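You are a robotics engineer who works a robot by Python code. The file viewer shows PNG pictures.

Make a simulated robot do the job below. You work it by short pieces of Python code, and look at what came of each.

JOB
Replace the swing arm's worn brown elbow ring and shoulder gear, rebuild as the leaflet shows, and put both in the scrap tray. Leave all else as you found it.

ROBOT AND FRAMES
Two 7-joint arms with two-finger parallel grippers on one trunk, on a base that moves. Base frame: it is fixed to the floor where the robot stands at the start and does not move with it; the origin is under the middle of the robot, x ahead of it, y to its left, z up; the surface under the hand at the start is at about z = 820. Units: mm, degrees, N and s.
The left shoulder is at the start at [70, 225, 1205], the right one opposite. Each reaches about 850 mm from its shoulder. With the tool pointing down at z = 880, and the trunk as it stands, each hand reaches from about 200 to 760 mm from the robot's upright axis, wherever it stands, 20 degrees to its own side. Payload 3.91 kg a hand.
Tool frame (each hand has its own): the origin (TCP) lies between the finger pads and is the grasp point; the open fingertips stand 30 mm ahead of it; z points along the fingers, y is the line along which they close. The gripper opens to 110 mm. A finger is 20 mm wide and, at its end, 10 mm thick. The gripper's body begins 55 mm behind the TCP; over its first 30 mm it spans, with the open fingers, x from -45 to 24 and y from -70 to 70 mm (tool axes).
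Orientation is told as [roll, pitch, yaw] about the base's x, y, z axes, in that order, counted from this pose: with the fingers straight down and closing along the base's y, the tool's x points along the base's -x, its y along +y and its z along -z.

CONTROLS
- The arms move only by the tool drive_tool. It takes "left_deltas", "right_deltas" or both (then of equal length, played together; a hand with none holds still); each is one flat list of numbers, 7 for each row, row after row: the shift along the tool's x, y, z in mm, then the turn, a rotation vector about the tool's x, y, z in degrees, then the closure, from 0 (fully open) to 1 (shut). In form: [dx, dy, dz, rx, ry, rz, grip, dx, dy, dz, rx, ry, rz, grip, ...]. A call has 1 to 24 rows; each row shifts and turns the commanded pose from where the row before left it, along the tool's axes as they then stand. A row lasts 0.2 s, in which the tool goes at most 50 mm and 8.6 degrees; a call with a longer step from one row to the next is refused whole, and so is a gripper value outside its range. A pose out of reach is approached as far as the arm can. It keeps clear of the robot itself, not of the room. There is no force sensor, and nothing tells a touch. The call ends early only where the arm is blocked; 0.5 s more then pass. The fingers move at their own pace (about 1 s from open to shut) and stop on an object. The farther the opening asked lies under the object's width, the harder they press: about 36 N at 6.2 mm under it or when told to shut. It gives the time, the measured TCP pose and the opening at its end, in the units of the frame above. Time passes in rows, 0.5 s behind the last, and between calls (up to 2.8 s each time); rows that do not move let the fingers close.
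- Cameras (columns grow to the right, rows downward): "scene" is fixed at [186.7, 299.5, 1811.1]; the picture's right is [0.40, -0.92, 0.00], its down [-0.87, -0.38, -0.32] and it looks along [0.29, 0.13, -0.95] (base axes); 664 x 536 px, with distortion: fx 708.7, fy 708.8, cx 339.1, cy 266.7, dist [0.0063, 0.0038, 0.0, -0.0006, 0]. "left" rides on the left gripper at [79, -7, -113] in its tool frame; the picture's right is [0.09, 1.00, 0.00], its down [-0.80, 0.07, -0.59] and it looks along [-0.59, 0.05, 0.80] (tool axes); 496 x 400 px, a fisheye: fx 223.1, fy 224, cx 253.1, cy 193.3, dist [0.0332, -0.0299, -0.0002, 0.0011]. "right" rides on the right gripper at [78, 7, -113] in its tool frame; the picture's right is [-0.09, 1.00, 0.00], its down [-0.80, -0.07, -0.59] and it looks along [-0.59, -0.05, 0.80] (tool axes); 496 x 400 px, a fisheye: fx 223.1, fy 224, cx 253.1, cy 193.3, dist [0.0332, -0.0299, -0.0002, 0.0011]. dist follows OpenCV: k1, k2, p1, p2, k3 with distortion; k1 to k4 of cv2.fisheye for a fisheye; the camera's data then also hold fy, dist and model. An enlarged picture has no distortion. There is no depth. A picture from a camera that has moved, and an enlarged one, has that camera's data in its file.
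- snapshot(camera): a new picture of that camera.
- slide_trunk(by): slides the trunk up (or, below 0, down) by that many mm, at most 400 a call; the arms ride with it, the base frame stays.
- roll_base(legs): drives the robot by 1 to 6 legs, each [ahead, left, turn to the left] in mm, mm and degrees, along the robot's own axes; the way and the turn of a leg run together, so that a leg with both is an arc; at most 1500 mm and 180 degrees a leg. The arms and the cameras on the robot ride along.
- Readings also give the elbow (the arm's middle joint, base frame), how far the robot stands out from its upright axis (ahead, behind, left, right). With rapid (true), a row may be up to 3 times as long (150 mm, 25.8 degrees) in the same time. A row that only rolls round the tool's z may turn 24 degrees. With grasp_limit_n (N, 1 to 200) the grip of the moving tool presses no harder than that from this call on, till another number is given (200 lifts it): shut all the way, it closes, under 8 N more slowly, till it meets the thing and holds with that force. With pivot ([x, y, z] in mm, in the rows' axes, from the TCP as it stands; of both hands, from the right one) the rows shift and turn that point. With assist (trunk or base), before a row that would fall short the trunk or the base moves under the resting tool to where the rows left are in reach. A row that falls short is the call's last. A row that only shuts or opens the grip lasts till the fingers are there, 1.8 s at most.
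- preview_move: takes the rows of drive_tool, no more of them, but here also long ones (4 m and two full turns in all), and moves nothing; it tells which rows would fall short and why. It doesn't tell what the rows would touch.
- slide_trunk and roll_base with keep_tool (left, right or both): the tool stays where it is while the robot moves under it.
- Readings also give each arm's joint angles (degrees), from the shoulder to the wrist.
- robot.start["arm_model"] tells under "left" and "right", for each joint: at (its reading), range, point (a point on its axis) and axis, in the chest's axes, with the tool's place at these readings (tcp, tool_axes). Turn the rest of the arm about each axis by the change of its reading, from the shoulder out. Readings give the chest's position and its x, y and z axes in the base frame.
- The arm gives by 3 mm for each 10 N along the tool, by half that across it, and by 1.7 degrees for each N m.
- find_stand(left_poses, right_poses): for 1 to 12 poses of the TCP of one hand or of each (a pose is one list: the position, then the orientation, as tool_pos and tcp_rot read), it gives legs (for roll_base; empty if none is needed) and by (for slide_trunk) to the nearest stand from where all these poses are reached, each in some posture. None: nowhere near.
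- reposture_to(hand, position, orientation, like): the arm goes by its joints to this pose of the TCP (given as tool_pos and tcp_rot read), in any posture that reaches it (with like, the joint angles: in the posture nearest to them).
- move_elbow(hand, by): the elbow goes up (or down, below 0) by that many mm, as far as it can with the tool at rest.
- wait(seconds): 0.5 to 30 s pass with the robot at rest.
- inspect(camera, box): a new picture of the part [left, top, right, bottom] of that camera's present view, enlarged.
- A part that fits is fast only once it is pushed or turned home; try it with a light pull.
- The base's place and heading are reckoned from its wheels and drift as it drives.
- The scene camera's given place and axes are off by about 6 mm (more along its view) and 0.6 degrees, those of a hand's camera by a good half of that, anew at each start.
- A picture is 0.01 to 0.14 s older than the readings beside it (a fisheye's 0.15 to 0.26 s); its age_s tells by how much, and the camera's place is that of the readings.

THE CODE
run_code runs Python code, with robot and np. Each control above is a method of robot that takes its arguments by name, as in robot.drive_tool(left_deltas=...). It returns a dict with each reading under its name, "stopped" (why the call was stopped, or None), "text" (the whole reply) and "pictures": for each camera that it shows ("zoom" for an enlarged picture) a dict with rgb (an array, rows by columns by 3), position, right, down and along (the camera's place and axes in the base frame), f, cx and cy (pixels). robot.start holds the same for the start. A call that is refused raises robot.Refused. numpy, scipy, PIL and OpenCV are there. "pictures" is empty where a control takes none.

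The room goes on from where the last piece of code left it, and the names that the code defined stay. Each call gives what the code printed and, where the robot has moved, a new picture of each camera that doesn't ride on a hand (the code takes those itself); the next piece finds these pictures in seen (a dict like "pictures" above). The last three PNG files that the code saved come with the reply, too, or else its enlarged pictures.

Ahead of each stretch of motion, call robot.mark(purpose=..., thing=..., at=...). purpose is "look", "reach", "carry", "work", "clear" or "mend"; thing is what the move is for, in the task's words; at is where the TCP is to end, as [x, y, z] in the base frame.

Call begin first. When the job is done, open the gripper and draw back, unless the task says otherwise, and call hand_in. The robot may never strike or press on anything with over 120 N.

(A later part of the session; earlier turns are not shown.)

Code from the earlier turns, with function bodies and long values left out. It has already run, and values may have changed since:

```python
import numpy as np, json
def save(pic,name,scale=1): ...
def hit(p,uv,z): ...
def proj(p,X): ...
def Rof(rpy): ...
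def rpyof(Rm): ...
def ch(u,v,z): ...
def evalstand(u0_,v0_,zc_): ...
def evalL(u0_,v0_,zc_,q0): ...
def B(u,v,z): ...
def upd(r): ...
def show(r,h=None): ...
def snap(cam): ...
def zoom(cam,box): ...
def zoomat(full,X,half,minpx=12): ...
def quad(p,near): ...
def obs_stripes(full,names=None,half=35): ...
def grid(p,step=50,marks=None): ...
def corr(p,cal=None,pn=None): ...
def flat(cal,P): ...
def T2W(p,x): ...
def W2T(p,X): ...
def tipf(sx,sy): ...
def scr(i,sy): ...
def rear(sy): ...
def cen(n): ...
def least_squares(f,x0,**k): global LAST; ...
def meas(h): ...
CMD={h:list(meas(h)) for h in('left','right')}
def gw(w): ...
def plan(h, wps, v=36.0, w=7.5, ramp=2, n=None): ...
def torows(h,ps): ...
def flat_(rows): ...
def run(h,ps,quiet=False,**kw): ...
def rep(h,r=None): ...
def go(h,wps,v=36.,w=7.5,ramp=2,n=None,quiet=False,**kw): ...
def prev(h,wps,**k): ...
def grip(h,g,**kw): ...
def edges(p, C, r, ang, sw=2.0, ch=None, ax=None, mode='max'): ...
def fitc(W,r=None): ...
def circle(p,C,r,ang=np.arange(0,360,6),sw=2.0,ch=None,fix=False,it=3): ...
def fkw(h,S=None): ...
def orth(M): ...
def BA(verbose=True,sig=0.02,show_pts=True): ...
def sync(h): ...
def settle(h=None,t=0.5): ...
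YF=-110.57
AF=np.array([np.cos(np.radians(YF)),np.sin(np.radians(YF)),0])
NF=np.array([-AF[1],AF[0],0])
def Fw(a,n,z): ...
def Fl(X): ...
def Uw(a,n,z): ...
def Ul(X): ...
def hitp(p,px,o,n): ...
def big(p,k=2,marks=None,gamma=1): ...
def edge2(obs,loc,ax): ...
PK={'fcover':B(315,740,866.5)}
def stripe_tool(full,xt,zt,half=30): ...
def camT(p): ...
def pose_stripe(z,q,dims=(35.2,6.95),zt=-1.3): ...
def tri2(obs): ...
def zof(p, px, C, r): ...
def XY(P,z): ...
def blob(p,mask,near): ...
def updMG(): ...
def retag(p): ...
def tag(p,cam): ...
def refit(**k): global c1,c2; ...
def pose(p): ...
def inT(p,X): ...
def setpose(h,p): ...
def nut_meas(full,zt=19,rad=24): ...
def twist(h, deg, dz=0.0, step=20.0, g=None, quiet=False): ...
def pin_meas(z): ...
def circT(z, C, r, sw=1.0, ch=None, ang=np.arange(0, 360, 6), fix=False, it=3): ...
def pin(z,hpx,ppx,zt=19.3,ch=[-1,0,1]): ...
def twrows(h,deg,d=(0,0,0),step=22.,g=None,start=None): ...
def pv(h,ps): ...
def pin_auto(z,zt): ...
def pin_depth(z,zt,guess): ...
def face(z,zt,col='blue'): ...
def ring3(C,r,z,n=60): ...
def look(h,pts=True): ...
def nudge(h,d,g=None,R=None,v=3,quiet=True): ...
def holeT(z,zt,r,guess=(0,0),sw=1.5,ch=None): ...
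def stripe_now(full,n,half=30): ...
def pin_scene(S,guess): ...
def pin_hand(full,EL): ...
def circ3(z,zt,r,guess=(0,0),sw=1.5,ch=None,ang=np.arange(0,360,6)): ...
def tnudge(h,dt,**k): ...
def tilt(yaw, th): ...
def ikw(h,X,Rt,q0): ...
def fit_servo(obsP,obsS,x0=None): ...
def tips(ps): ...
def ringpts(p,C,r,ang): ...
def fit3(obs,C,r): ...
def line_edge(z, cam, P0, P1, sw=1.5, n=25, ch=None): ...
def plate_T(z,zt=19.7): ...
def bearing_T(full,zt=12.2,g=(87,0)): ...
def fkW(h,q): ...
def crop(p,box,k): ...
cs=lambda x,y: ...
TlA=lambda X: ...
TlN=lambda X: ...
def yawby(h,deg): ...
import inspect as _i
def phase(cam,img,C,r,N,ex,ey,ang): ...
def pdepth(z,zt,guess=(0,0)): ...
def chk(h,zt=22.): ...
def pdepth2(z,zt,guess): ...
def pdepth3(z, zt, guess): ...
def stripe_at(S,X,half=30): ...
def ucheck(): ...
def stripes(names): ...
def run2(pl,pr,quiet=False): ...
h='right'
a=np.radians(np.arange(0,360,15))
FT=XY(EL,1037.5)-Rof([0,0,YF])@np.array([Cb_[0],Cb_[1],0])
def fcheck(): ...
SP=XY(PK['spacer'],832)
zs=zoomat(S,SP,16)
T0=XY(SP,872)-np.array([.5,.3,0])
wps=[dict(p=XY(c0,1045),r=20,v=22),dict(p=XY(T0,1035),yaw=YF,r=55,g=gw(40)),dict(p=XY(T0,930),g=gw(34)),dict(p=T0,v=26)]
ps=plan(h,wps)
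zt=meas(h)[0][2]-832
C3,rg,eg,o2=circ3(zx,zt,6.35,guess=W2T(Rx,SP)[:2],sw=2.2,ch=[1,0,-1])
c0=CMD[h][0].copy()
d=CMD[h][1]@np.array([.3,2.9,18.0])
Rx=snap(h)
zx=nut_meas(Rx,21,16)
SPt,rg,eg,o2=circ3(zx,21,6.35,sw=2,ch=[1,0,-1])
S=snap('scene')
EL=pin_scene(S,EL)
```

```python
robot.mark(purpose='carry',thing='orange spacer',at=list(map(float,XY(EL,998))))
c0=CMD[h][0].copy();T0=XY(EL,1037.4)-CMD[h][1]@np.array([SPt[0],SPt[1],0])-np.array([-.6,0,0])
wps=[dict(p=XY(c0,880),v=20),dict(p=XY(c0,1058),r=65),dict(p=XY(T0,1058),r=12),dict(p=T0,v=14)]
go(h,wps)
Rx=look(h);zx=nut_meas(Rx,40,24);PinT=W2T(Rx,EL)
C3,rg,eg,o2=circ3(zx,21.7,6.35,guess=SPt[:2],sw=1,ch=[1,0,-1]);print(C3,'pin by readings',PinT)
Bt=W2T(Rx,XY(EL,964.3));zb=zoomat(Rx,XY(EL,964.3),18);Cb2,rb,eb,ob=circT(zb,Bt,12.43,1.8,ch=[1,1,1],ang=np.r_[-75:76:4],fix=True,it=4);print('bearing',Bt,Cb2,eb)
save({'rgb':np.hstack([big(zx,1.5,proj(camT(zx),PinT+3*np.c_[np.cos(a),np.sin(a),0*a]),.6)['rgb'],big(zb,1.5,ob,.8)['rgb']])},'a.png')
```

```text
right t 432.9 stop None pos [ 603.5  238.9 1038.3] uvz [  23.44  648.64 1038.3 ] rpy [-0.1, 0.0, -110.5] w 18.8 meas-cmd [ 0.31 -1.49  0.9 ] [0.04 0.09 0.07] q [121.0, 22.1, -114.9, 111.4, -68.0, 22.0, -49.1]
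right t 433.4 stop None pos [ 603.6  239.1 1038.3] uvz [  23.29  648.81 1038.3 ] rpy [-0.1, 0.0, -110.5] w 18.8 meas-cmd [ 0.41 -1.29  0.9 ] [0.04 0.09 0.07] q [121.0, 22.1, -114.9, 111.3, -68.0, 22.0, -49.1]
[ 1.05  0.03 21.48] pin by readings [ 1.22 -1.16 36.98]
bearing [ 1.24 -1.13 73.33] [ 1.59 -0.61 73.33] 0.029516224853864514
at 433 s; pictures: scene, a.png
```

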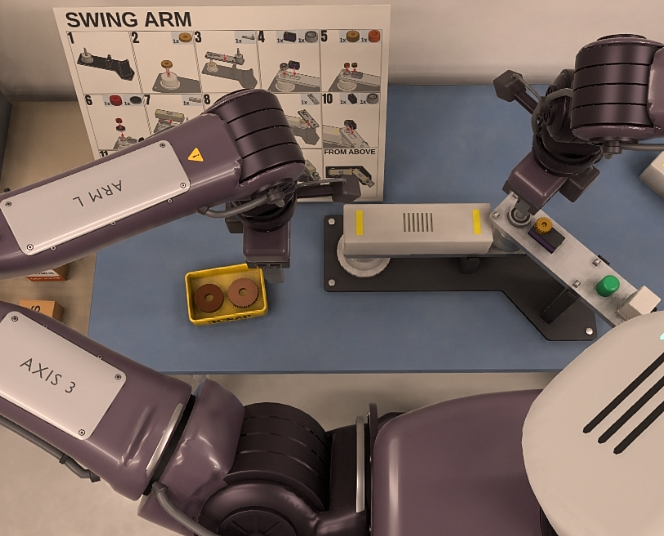

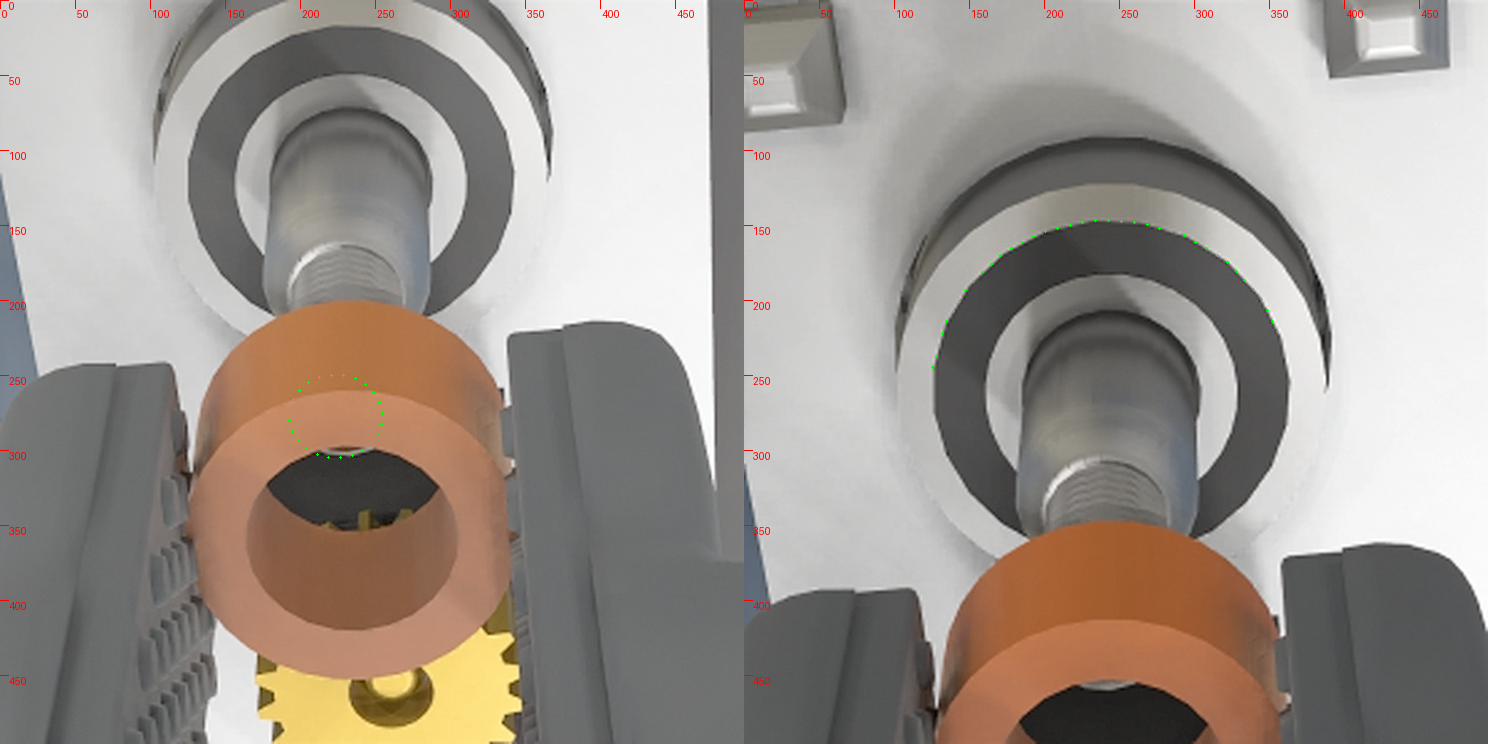

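```python
c0=CMD[h][0].copy();dd_=CMD[h][1]@np.array([.5,-.65,0])
go(h,[dict(p=c0+dd_+[0,0,-2.5]),dict(p=c0+dd_+[0,0,-35],v=5)],v=3,ramp=1.5)
def scheck():
    Rx=look(h);zx=nut_meas(Rx,15,26);G=W2T(Rx,EL)
    Pt,rp,ep,o1=circT(zx,[1,0,G[2]],2.96,1.6,ch=[0,0,-1],it=4)
    C3,rg,eg,o2=circT(zx,[1,0,21.6],10,.7,ang=np.r_[-50:51:3,130:160:3,200:231:3])
    Bt=W2T(Rx,XY(EL,964.3));Cb2,rb,eb,ob=circT(zx,Bt,12.43,1.5,ch=[1,1,1],ang=np.r_[-45:46:3],fix=True,it=4)
    print('pin',G,Pt,round(rp,2),'spacer',C3,round(rg,2),'bearing',Cb2)
    save(big(zx,1.5,np.r_[o1,o2,ob],.7),'a.png');return Rx
Rx=scheck()
```

```text
right t 435.5 stop None pos [ 602.5  240.7 1002.9] uvz [  21.39  648.45 1002.9 ] rpy [-0.1, 0.0, -110.5] w 18.8 meas-cmd [-0.25 -0.39  0.5 ] [0.04 0.09 0.07] q [116.9, 21.1, -117.0, 110.7, -65.7, 17.5, -48.9]
right t 436.0 stop None pos [ 602.5  240.7 1002.9] uvz [  21.39  648.45 1002.9 ] rpy [-0.1, 0.0, -110.5] w 18.8 meas-cmd [-0.25 -0.39  0.5 ] [0.04 0.09 0.07] q [116.9, 21.1, -117.0, 110.7, -65.7, 17.5, -48.9]
pin [0.24 0.14 2.02] [1.05 0.03 2.02] 2.93 spacer [ 1.   0.  21.6] 9.95 bearing [ 0.89  0.12 38.37]
at 436 s; pictures: scene, a.png
```

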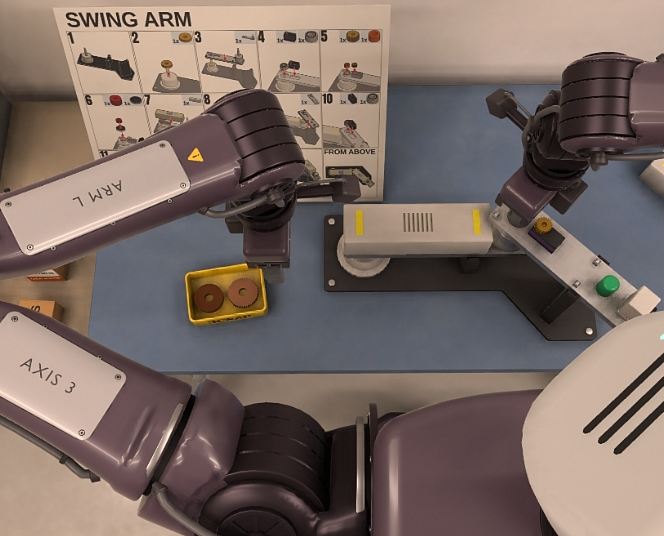

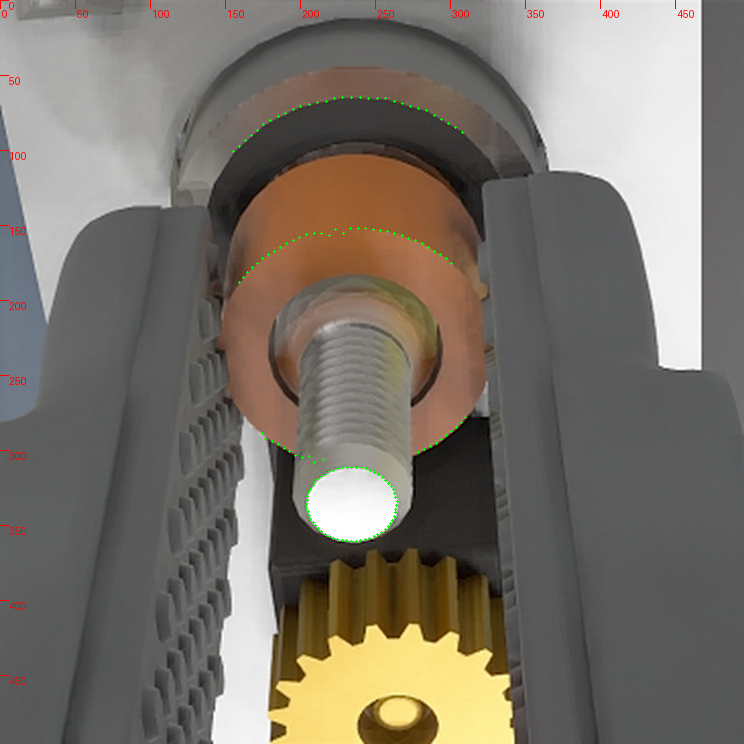

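```python
robot.mark(purpose='work',thing='orange spacer',at=list(map(float,XY(EL,998))))
nudge(h,[0,0,-8],v=2.3,quiet=False)
Rx=scheck()
S=snap('scene');GE=XY(PK['gear'],828);zs=zoomat(S,GE,30);Cg,rg,eg,og=circle(zs,GE,6.35,sw=2.5,it=5);print(Cg,rg,eg)
PN_=Fw(*Fl(EL)[:2]+[32,0],986.6);zps=zoomat(S,PN_,16)
save(big(zps),'b.png')
```

```text
right t 437.2 stop None pos [602.6 241.  997.7] uvz [ 21.15 648.66 997.7 ] rpy [0.2, 0.0, -110.6] w 18.8 meas-cmd [-0.15 -0.09  3.3 ] [-0.07 -0.19 -0.03] q [116.2, 20.7, -117.2, 110.5, -65.4, 16.6, -48.7]
right t 437.7 stop None pos [602.6 241.  997.7] uvz [ 21.15 648.66 997.7 ] rpy [0.2, 0.0, -110.6] w 18.8 meas-cmd [-0.15 -0.09  3.3 ] [-0.07 -0.19 -0.03] q [116.2, 20.7, -117.3, 110.3, -65.4, 16.7, -48.8]
pin [ 0.75  0.5  -3.09] [ 1.04  0.35 -3.09] 2.92 spacer [ 1.    0.01 21.6 ] 9.95 bearing [ 0.92  0.35 33.27]
[815.33 168.65 828.  ] 4.494259549118697 0.3085410724183313
at 438 s; pictures: scene, a.png, b.png
```

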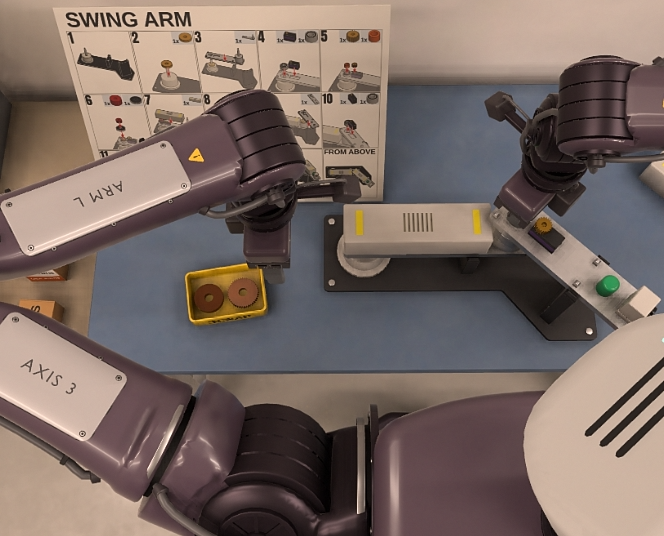

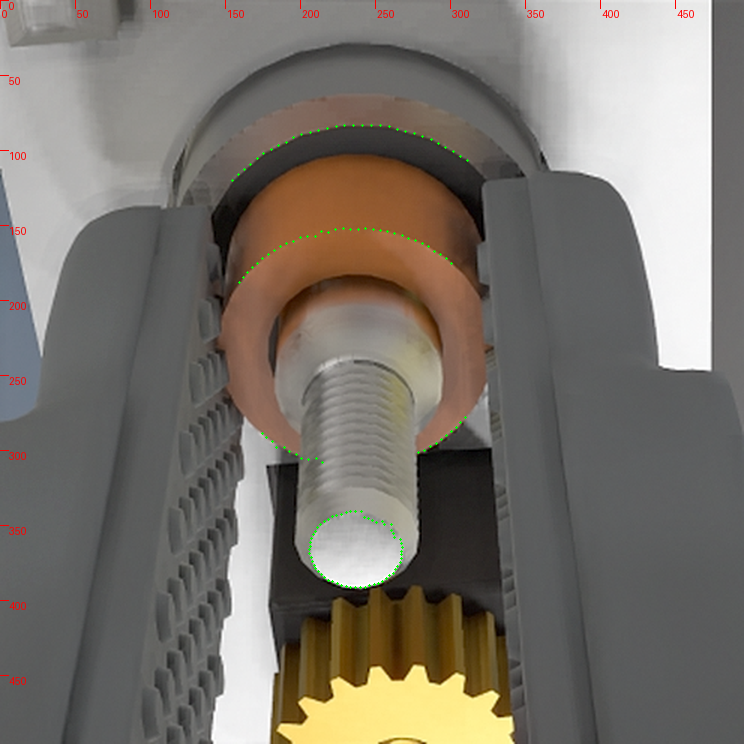

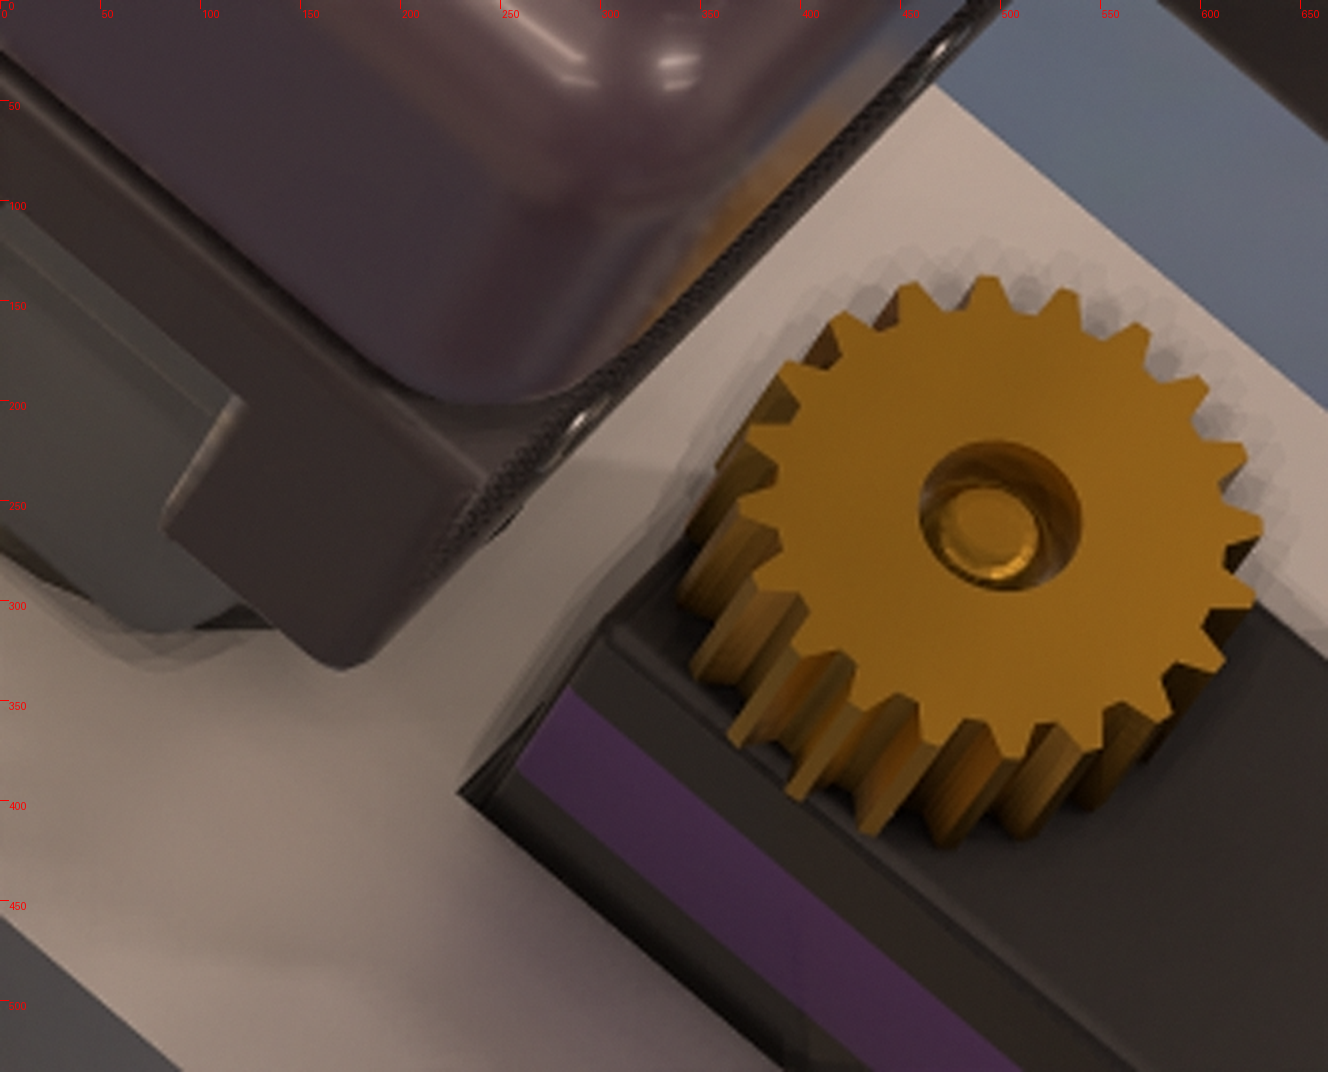

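```python
Cp,rp,ep,op=circle(zps,hit(corr(zps),[500,258],986.6),3.25,sw=.5,it=3);print(Cp,rp,ep,Fl(Cp)-Fl(EL))
pp=phase(corr(zps),zps['rgb'],Cp,10.2,20,-AF,NF,np.arange(-180,180,.5));print(pp)
robot.mark(purpose='clear',thing='orange spacer',at=list(map(float,XY(EL,1048))))
nudge(h,[0,0,2.8],v=3)
grip(h,gw(32))
GE=XY(PK['gear'],828)
robot.mark(purpose='reach',thing='black elbow gear',at=list(map(float,XY(GE,851.5))))
c0=CMD[h][0].copy();T0=XY(GE,872)
wps=[dict(p=XY(c0,1050),r=12,v=20),dict(p=XY(T0,1030),r=80,g=gw(56)),dict(p=XY(T0,915)),dict(p=T0,v=26)]
ps=plan(h,wps);print([tuple(np.round(Fl(p[0])).astype(int).tolist()) for p in ps])
go(h,wps)
Rx=look(h);zx=nut_meas(Rx,42,30);zt=meas(h)[0][2]-828
C3,rg,eg,o2=circ3(zx,zt,6.35,guess=W2T(Rx,GE)[:2],sw=2.2);print(zt,W2T(Rx,GE),C3,rg,eg)
save(big(zx,1.5,o2,.6),'a.png')
```

```text
[591.68 211.26 986.6 ] 3.257550360776968 0.014888587030394085 [ 32.01   0.01 -14.05]
(np.float64(-6.315813334431293), {18: np.float64(2.8), 19: np.float64(5.2), 20: np.float64(21.8), 21: np.float64(1.7), 22: np.float64(0.7)})
right t 439.0 stop None pos [603.1 242.  996.7] uvz [ 20.44 649.52 996.7 ] rpy [-0.2, 0.2, -110.5] w 31.7 meas-cmd [ 0.35  0.91 -0.5 ] [0.26 0.12 0.07] q [116.1, 21.1, -117.2, 110.5, -65.1, 16.7, -49.0]
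[(-45, 0, 1002), (-45, 0, 1017), (-45, 0, 1037), (-46, 17, 1048), (-47, 53, 1045), (-48, 89, 1042), (-49, 125, 1039), (-51, 160, 1035), (-52, 194, 1024), (-53, 219, 999), (-53, 224, 963), (-53, 224, 927), (-53, 224, 898), (-53, 224, 878), (-53, 224, 872)]
right t 442.5 stop None pos [815.4 170.4 873.9] uvz [171.23 815.22 873.9 ] rpy [0.0, 0.1, -110.3] w 56.2 meas-cmd [-0.1   0.79  1.9 ] [ 0.09 -0.03  0.27] q [96.0, 22.8, -127.2, 66.3, -59.1, 18.1, -89.6]
right t 443.0 stop None pos [815.5 170.5 874. ] uvz [171.18 815.36 874.  ] rpy [0.0, 0.1, -110.3] w 56.2 meas-cmd [0.   0.89 2.  ] [ 0.09 -0.03  0.27] q [96.0, 22.8, -127.2, 66.4, -59.1, 18.2, -89.6]
46.0 [-0.97  0.09 45.8 ] [-0.62  1.68 45.19] 6.383325252619577 0.0142655350705585
at 443 s; pictures: scene, a.png
```

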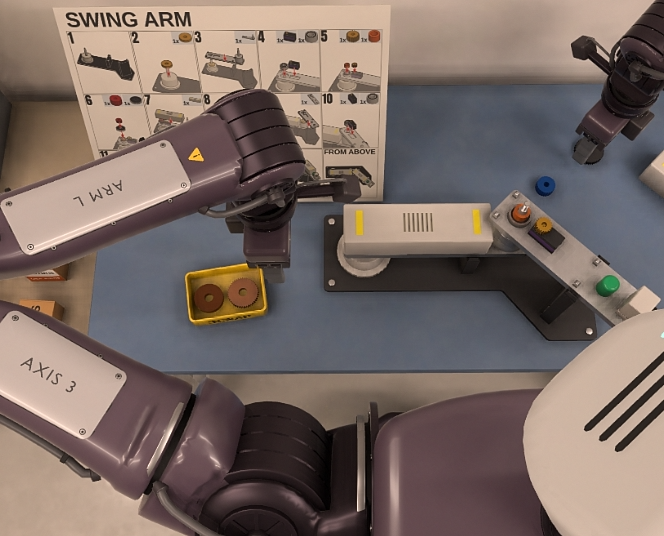

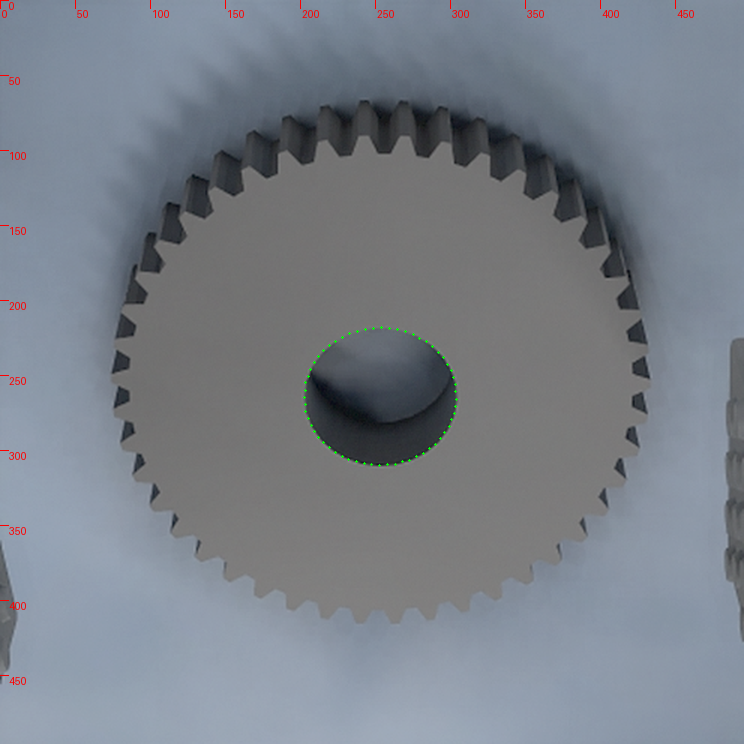

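```python
c0=CMD[h][0].copy();d=CMD[h][1]@np.array([-.7,1.7,21.4])
go(h,[dict(p=c0+d*[1,1,.5]),dict(p=c0+d)],v=8,ramp=1)
grip(h,1.0)
Rx=snap(h);zx=nut_meas(Rx,24,28)
GEt,rg,eg,o2=circ3(zx,24,6.35,sw=2);print(GEt,rg,eg)
pg=phase(camT(zx),zx['rgb'],GEt,22.2,44,np.array([-1.,0,0]),np.array([0,1.,0]),np.arange(-49.1,49.1,.2));print(pg)
dy=((1.2-pg[0])+4.09)%8.18-4.09;print('turn',dy)
```

```text
right t 444.2 stop None pos [816.9 168.2 851. ] uvz [173.85 815.71 851.  ] rpy [0.0, 0.1, -110.3] w 56.2 meas-cmd [ 0.06 -0.15  0.4 ] [ 0.09 -0.03  0.27] q [93.3, 21.8, -127.7, 63.7, -57.2, 17.8, -90.2]
right t 445.1 stop None pos [817.2 168.6 850.9] uvz [173.6  816.15 850.9 ] rpy [0.1, -0.1, -110.3] w 40.4 meas-cmd [0.36 0.25 0.3 ] [-0.13 -0.06  0.27] q [93.2, 21.6, -127.8, 63.4, -57.4, 18.0, -90.3]
[ 0.09 -0.01 23.43] 6.3772381655065224 0.016285396688314968
(np.float64(-1.7076439282381763), {42: np.float64(6.0), 43: np.float64(9.0), 44: np.float64(9.8), 45: np.float64(8.2), 46: np.float64(4.9)})
turn 2.9076439282381763
at 445 s; pictures: scene, 1046_zoom.png
```

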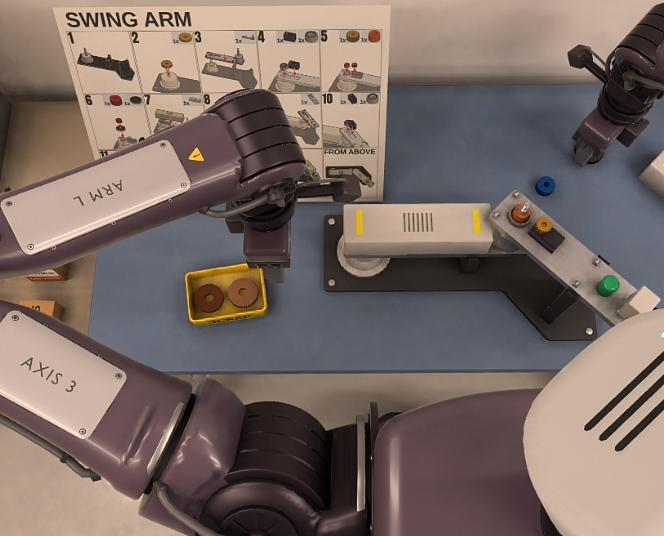

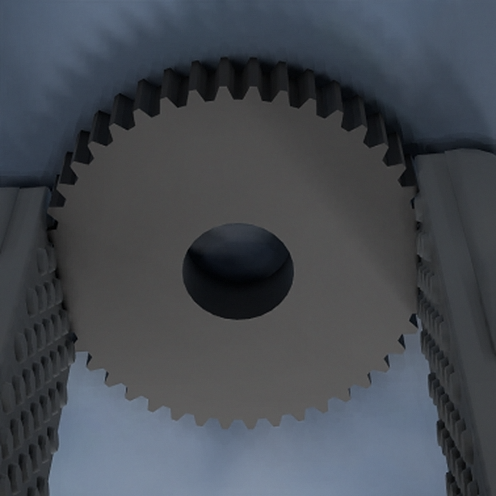

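```python
robot.mark(purpose='carry',thing='black elbow gear',at=list(map(float,XY(EL,1008))))
c0=CMD[h][0].copy();T0=XY(EL,1000.65+31.5+3.5)-np.array([0,-.7,.5])
wps=[dict(p=XY(c0,880),v=20),dict(p=XY(c0,1056),r=90),dict(p=XY(T0,1056),r=12,yaw=YF+dy),dict(p=T0,v=14)]
go(h,wps)
Rx=look(h);zx=nut_meas(Rx,26,16);PinT=W2T(Rx,EL)
C3,rg,eg,o2=circ3(zx,23.5,6.35,sw=1);print(C3,'pin by readings',PinT)
save(big(zx,1.5,proj(camT(zx),PinT+3*np.c_[np.cos(a),np.sin(a),0*a]),.6),'a.png')
```

```text
right t 448.8 stop None pos [ 602.1  241.4 1036.2] uvz [  20.58  648.36 1036.2 ] rpy [0.0, 0.1, -107.4] w 40.4 meas-cmd [-0.81 -0.54  1.05] [ 0.1  -0.03  0.26] q [118.0, 22.7, -112.0, 110.9, -70.9, 19.9, -52.7]
right t 449.3 stop None pos [ 602.1  241.5 1036.2] uvz [  20.49  648.4  1036.2 ] rpy [0.0, 0.1, -107.4] w 40.4 meas-cmd [-0.81 -0.44  1.05] [ 0.1  -0.03  0.26] q [118.0, 22.7, -112.0, 110.9, -70.9, 20.0, -52.7]
[ 0.04 -0.02 23.51] pin by readings [-0.05  1.   35.25]
at 449 s; pictures: scene, a.png
```

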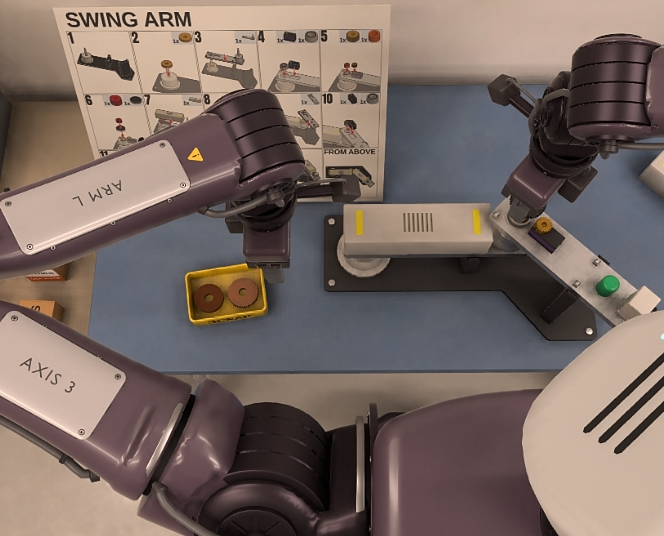

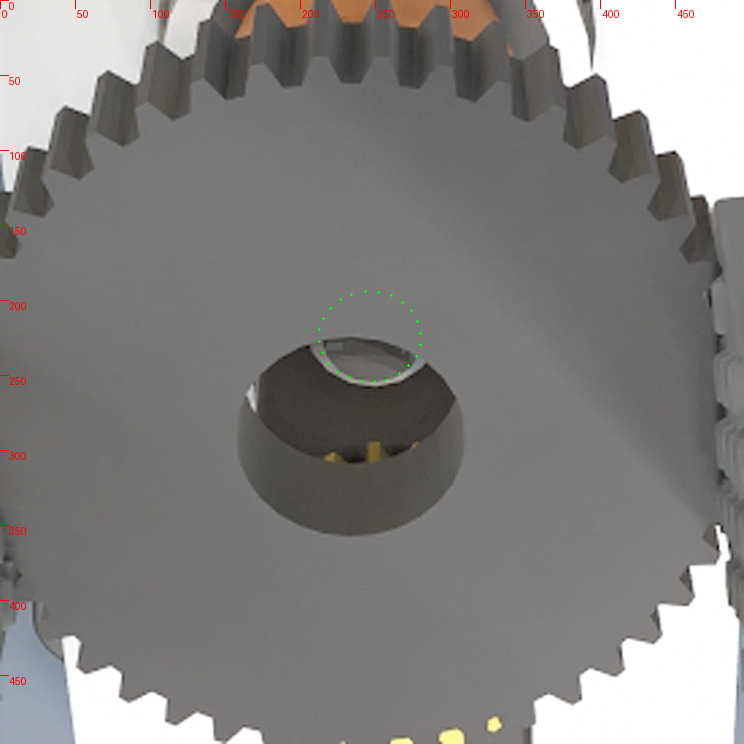

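```python
c0=CMD[h][0].copy();dd_=CMD[h][1]@np.array([0,1.15,0])
go(h,[dict(p=c0+dd_+[0,0,-2.5]),dict(p=c0+dd_+[0,0,-16.5])],v=4.5,ramp=1.5)
def gcheck():
    Rx=look(h);zx=nut_meas(Rx,18,20);G=W2T(Rx,EL)
    Pt,rp,ep,o1=circT(zx,[0,0,G[2]],2.95,1.6,ch=[0,0,-1],it=4)
    C3,rg,eg,o2=circT(zx,[0,0,23.5],6.35,.5,ang=np.r_[-110:111:6])
    print('pin',G,Pt,round(rp,3),'gear',C3,round(rg,2))
    save(big(zx,1.5,np.r_[o1,o2],.7),'a.png');return Rx
Rx=gcheck()
```

```text
right t 450.8 stop None pos [ 602.8  241.2 1019.4] uvz [  21.05  648.92 1019.4 ] rpy [0.0, 0.1, -107.4] w 40.4 meas-cmd [-1.21 -0.39  0.75] [ 0.1  -0.03  0.26] q [116.2, 22.5, -113.1, 110.6, -69.7, 17.9, -53.0]
right t 451.3 stop None pos [ 602.8  241.3 1019.6] uvz [  20.96  648.96 1019.6 ] rpy [0.0, 0.1, -107.4] w 40.4 meas-cmd [-1.21 -0.29  0.95] [ 0.1  -0.03  0.26] q [116.2, 22.5, -113.1, 110.5, -69.7, 17.9, -53.0]
pin [ 0.57 -0.77 19.11] [-0.03 -0.68 19.11] 2.963 gear [ 0.03  0.02 23.5 ] 6.34
at 451 s; pictures: scene, a.png
```

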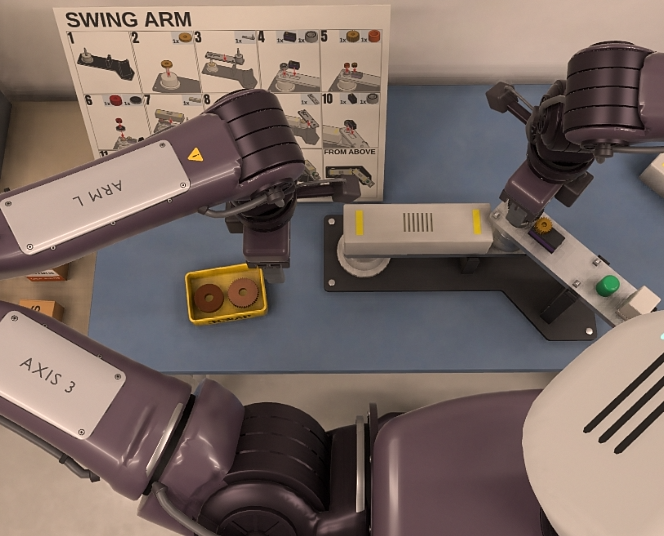

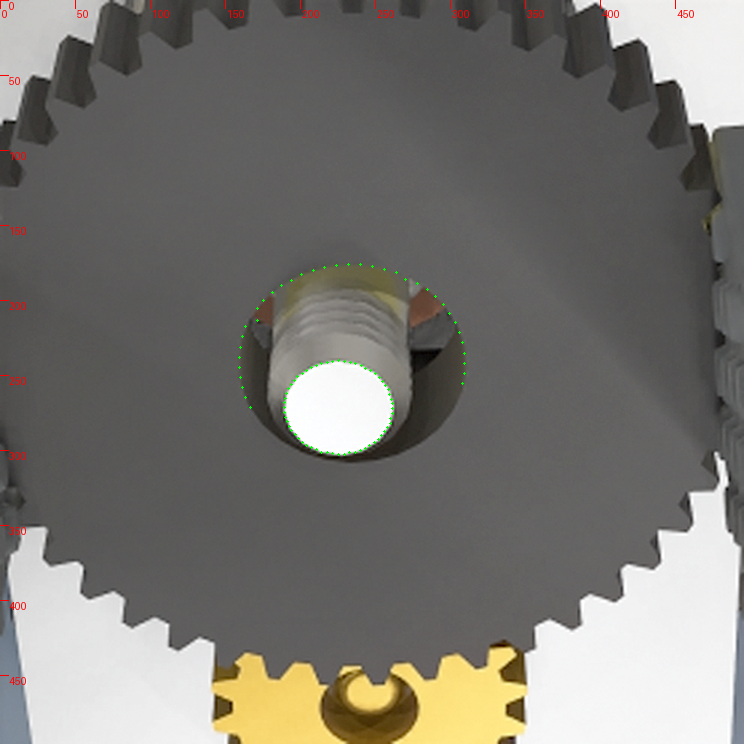

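```python
robot.mark(purpose='work',thing='black elbow gear',at=list(map(float,XY(EL,1008))))
c0=CMD[h][0].copy();dd_=CMD[h][1]@np.array([0,-.6,0])
go(h,[dict(p=c0+dd_+[0,0,-2]),dict(p=c0+dd_+[0,0,-14.8])],v=2.5,ramp=1)
Rx=gcheck()
S=snap('scene');zps=zoomat(S,PN_,16);Cp2,rp,ep,op=circle(zps,Cp,3.25,sw=.8,it=3);print('pinion',Cp2-Cp,rp,ep)
BN=XY(PK['bnut'],834);zs=zoomat(S,BN,22);save(big(zs,1),'b.png')
```

```text
right t 452.9 stop None pos [ 602.3  242.1 1006.5] uvz [  20.02  648.83 1006.5 ] rpy [0.1, 0.1, -107.4] w 40.4 meas-cmd [-1.14  0.33  2.65] [ 0.07 -0.13  0.26] q [115.6, 21.8, -114.8, 110.3, -68.0, 16.8, -52.7]
right t 453.4 stop None pos [ 602.3  242.1 1006.5] uvz [  20.02  648.83 1006.5 ] rpy [0.0, 0.1, -107.4] w 40.4 meas-cmd [-1.14  0.33  2.65] [ 0.1  -0.03  0.26] q [115.6, 21.7, -114.8, 110.2, -68.0, 16.9, -52.7]
pin [-0.47  0.47  6.57] [ 0.05 -0.06  6.57] 2.952 gear [ 0.03 -0.   23.5 ] 6.34
pinion [0.   0.01 0.  ] 3.264029467321264 0.014376168182204108
at 453 s; pictures: scene, a.png, b.png
```

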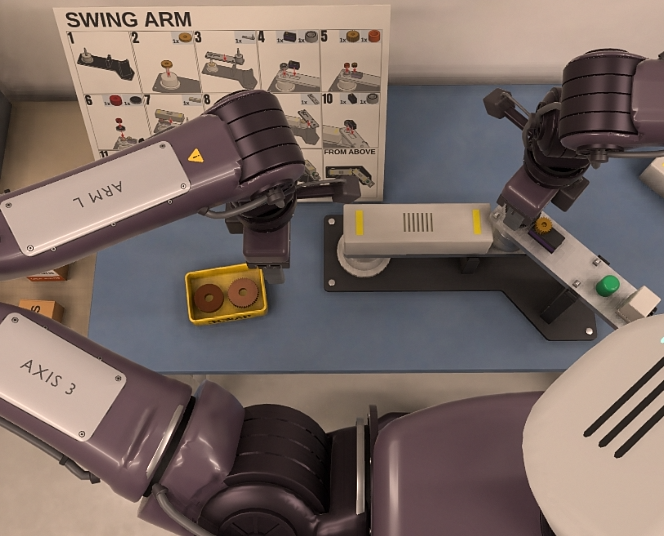

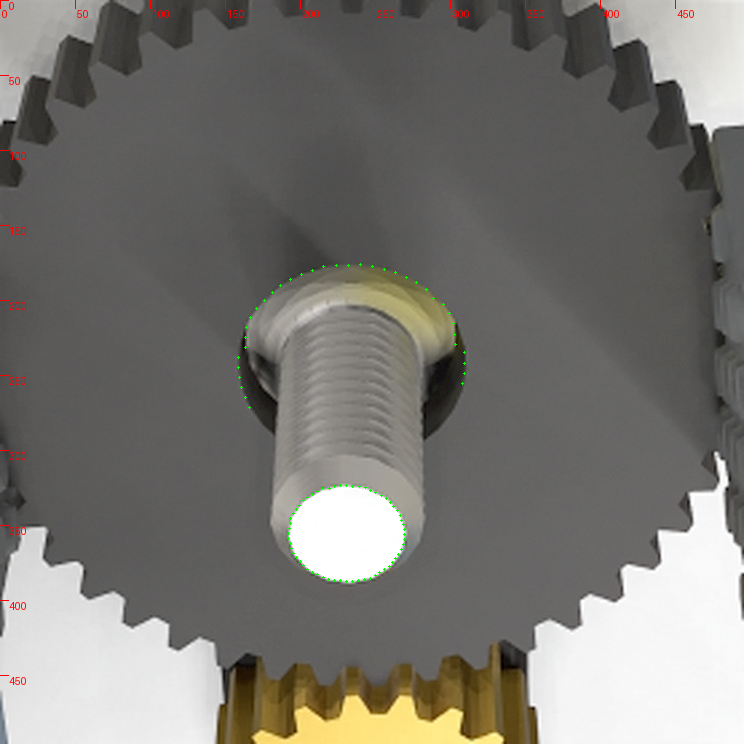

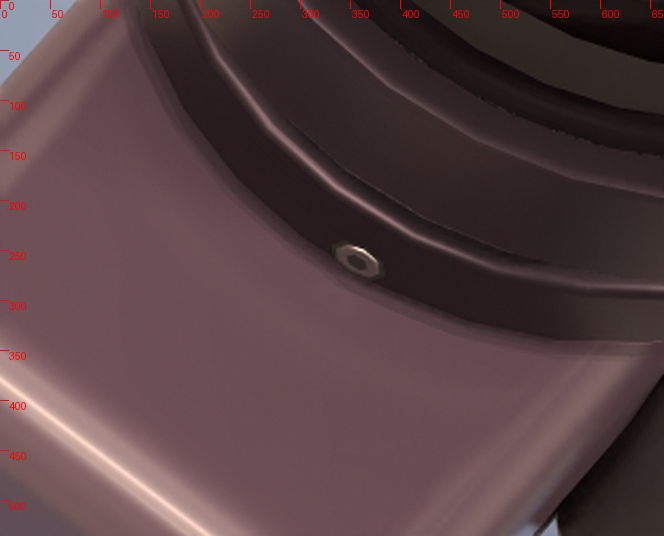

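```python
robot.mark(purpose='clear',thing='black elbow gear',at=list(map(float,XY(EL,1048))))
nudge(h,[0,0,2.2],v=3)
grip(h,gw(56))
robot.mark(purpose='reach',thing='blue nut',at=list(map(float,XY(BN,856.5))))
c0=CMD[h][0].copy();T0=XY(BN,875)
wps=[dict(p=XY(c0,1050),r=12,v=20),dict(p=XY(T0,1040),r=55,g=gw(42),yaw=-95),dict(p=XY(T0,915),yaw=-90),dict(p=T0,v=26)]
ps=plan(h,wps);print([tuple(np.round(Fl(p[0])).astype(int).tolist()) for p in ps])
go(h,wps)
NUTCOL='blue'
Rx=look(h);zx=nut_meas(Rx,41,22);zt=meas(h)[0][2]-834
cc,r_,e=face(zx,zt,'blue');print(cc,r_,e)
C3,rg,eg,o2=circ3(zx,zt,4.36,guess=cc,sw=1.2);print(zt,W2T(Rx,BN),C3,rg,eg)
save(big(zx,1.5,o2,.6),'a.png')
```

```text
right t 454.7 stop None pos [ 602.6  241.8 1006.6] uvz [  20.42  648.98 1006.6 ] rpy [0.1, 0.0, -107.3] w 56.2 meas-cmd [-0.84  0.03  0.55] [-0.03 -0.1   0.36] q [115.5, 21.6, -114.7, 110.3, -68.0, 16.9, -52.5]
[(-46, 0, 1011), (-46, 0, 1025), (-46, 1, 1043), (-49, 26, 1048), (-53, 59, 1045), (-58, 92, 1042), (-61, 120, 1024), (-62, 131, 993), (-63, 131, 960), (-63, 131, 926), (-63, 131, 899), (-63, 131, 881), (-63, 131, 875)]
right t 457.7 stop None pos [729.9 211.6 875.5] uvz [ 99.18 753.45 875.5 ] rpy [0.1, 0.0, -89.9] w 42.3 meas-cmd [-1.74  0.13  0.5 ] [ 0.  -0.1  0.1] q [99.9, 21.0, -127.6, 83.5, -56.9, 12.5, -93.8]
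right t 458.2 stop None pos [729.8 211.5 875.7] uvz [ 99.23 753.32 875.7 ] rpy [0.1, 0.0, -89.9] w 42.3 meas-cmd [-1.84  0.03  0.7 ] [ 0.  -0.1  0.1] q [99.9, 21.1, -127.6, 83.6, -56.9, 12.5, -93.8]
[-0.18 -0.42] 13.50359070418823 0.14851034544916253
41.700000000000045 [-0.72  1.58 41.98] [-0.36 -0.46 42.01] 4.351055065178572 0.010376473097840844
at 458 s; pictures: scene, a.png
```

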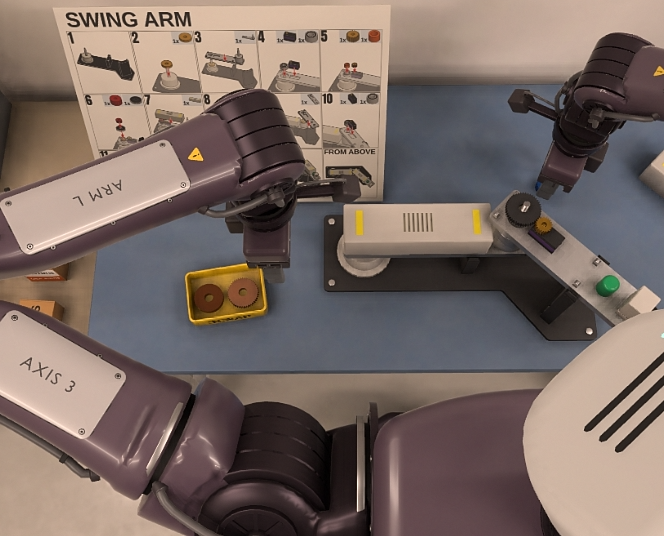

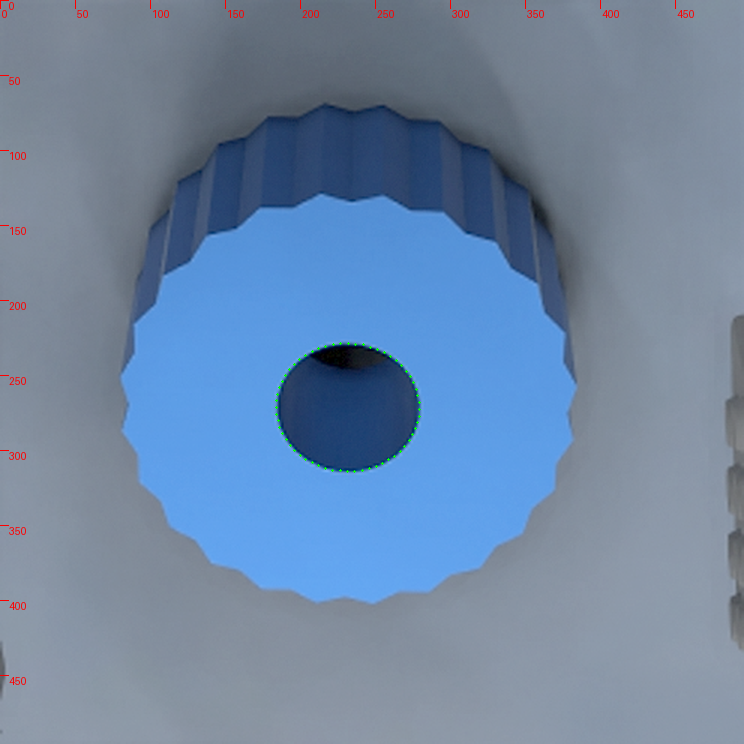

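```python
tnudge(h,[-.3,-.45,19.7],v=8)
grip(h,1.0)
Rx=snap(h);zx=nut_meas(Rx,22,20)
BNt,rg,eg,o2=circ3(zx,22.3,4.36,sw=1.6);print(BNt,rg,eg,face(zx,22.3,'blue'))
S=snap('scene');EL=pin_scene(S,EL);zps=zoomat(S,PN_,16);Cp,rp,ep,op=circle(zps,Cp,3.25,sw=.8,it=3);print('pinion',Cp,rp,ep)
if np.hypot(*BNt[:2])<1.6 and 21<BNt[2]<24.5:
    robot.mark(purpose='carry',thing='blue nut',at=list(map(float,XY(EL,1026))))
    c0=CMD[h][0].copy();Yb=-4.
    T0=XY(EL,EL[2]+BNt[2]+14+3.5)-Rof([0,0,Yb])@np.array([BNt[0],BNt[1],0])-np.array([-.7,0,.8])
    wps=[dict(p=XY(c0,890),v=20),dict(p=XY(c0,1062),r=55,yaw=-48),dict(p=XY(T0,1062),r=12,yaw=Yb),dict(p=T0,v=14)]
    prev(h,wps);go(h,wps)
    def ncheck():
        Rx=look(h);G=W2T(Rx,Cp);zp=zoomat(Rx,Cp,12)
        Ph2,rh2,eh,o2=circT(zp,G,3.25,1.5,ch=[1,1,0],it=4);print(G,'pinion hole',Ph2,round(rh2,3),round(eh,3))
        o=camT(zp)['position'];Ph3=o+(Ph2-o)*3.25/rh2
        print('pin: by readings',W2T(Rx,EL),'by pinion',W2T(Rx,T2W(Rx,Ph2)+EL-Cp),'by its size',W2T(Rx,T2W(Rx,Ph3)+EL-Cp))
        zw=nut_meas(Rx,36,45);print('nut',circ3(nut_meas(Rx,22,16),22.3,4.36,guess=BNt[:2],sw=1)[:3])
        save({'rgb':np.hstack([big(zw,1.5,None,.7)['rgb'],big(zp,1.5,o2,.7)['rgb']])},'a.png');return Rx
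    Rx=ncheck()
```

```text
right t 460.8 stop None pos [731.3 211.9 855.7] uvz [ 99.46 754.85 855.7 ] rpy [0.0, -0.1, -89.9] w 25.8 meas-cmd [0.11 0.73 0.4 ] [-0.1 -0.   0.1] q [97.4, 20.1, -128.3, 81.5, -55.4, 11.6, -94.3]
[ 0.27  0.01 21.96] 4.3712677999162635 0.008809356391443313 (array([0.04, 0.11]), np.float64(13.52224122085579), np.float64(0.1471997193584489))
pin [ 602.94  241.28 1000.65] [ -45.19   -0.08 1000.65] 2.96 0.026
pinion [591.74 211.25 986.6 ] 3.227688309352936 0.03646505124231281
17 rows: every row is in reach
right t 464.5 stop None pos [ 602.9  240.9 1039.1] uvz [  21.36  648.89 1039.1 ] rpy [0.1, 0.2, -3.9] w 25.8 meas-cmd [-1.01 -0.35 -0.21] [0.11 0.19 0.1 ] q [124.4, 20.7, -118.7, 111.9, -63.6, 23.9, -154.2]
right t 465.0 stop None pos [ 603.1  241.  1039.2] uvz [  21.35  649.12 1039.2 ] rpy [0.1, 0.2, -3.9] w 25.8 meas-cmd [-0.81 -0.25 -0.11] [0.11 0.19 0.1 ] q [124.4, 20.8, -118.7, 111.9, -63.6, 23.9, -154.2]
[  9.17 -30.24  52.11] pinion hole [  9.17 -29.92  52.11] 3.249 0.014
pin: by readings [ 0.11  0.53 38.13] by pinion [ 0.11  0.85 38.13] by its size [ 0.07  0.83 38.2 ]
nut (array([ 0.28,  0.01, 21.86]), np.float64(4.37465345145796), np.float64(0.010411668744129354))
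at 465 s; pictures: scene, a.png
```

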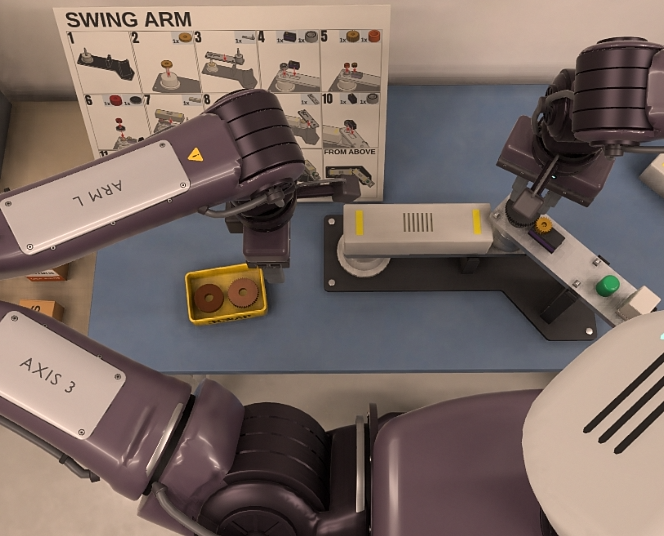

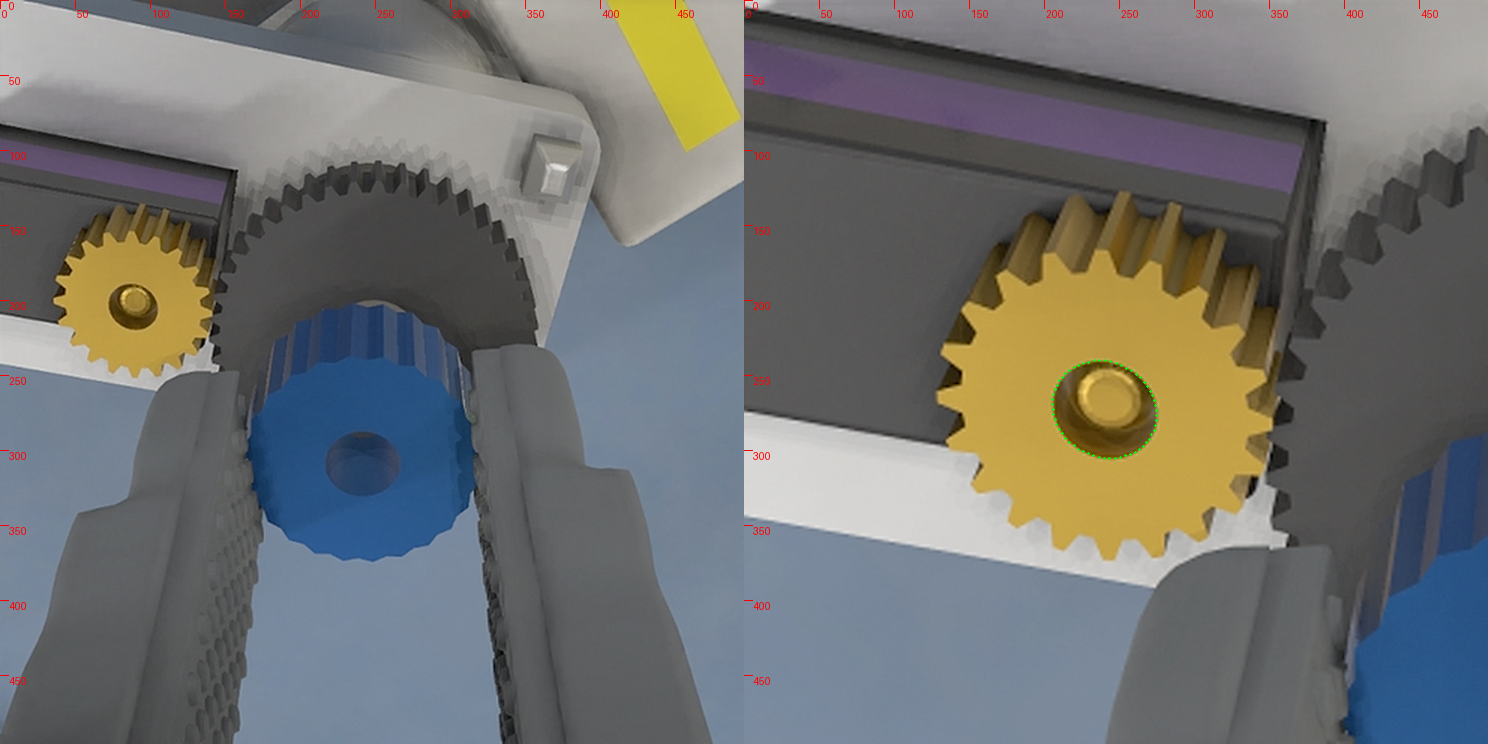

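```python
src=_i.getsource(pdepth).replace("z['rgb'][...,1]","z['rgb'][...,0 if NUTCOL=='blue' else 1]");exec(src)
c0=CMD[h][0].copy();dd_=CMD[h][1]@np.array([-.17,.8,0])
go(h,[dict(p=c0+dd_+[0,0,-1.2]),dict(p=c0+dd_+[0,0,-14])],v=2.6,ramp=1)
Rx=look(h);zx=nut_meas(Rx,22,20);m,dd,H3=pdepth(zx,22)
G=W2T(Rx,Cp);zp=zoomat(Rx,Cp,12);Ph2,rh2,eh,o2=circT(zp,G,3.25,1.5,ch=[1,1,0],it=4);print(G,'pinion hole',Ph2,round(rh2,3),round(eh,3))
save(big(zx,1.5,m,.6),'a.png')
```

```text
right t 466.6 stop None pos [ 602.9  240.9 1025.4] uvz [  21.36  648.89 1025.4 ] rpy [0.1, 0.2, -4.0] w 25.7 meas-cmd [-1.23 -1.13  0.09] [ 0.11  0.19 -0.  ] q [122.9, 20.2, -119.4, 111.5, -62.8, 22.4, -154.1]
right t 467.1 stop None pos [ 602.9  240.9 1025.4] uvz [  21.36  648.89 1025.4 ] rpy [0.1, 0.1, -3.9] w 25.7 meas-cmd [-1.23 -1.13  0.09] [0.11 0.09 0.1 ] q [122.9, 20.2, -119.5, 111.5, -62.8, 22.4, -154.1]
hole [ 0.15 -0.02 22.  ] 4.371 0.01 by size [ 0.35  0.   21.66] pin above nut top -3.80 score 84
[  9.89 -30.43  38.92] pinion hole [  9.59 -30.44  38.92] 3.238 0.009
at 467 s; pictures: scene, a.png
```

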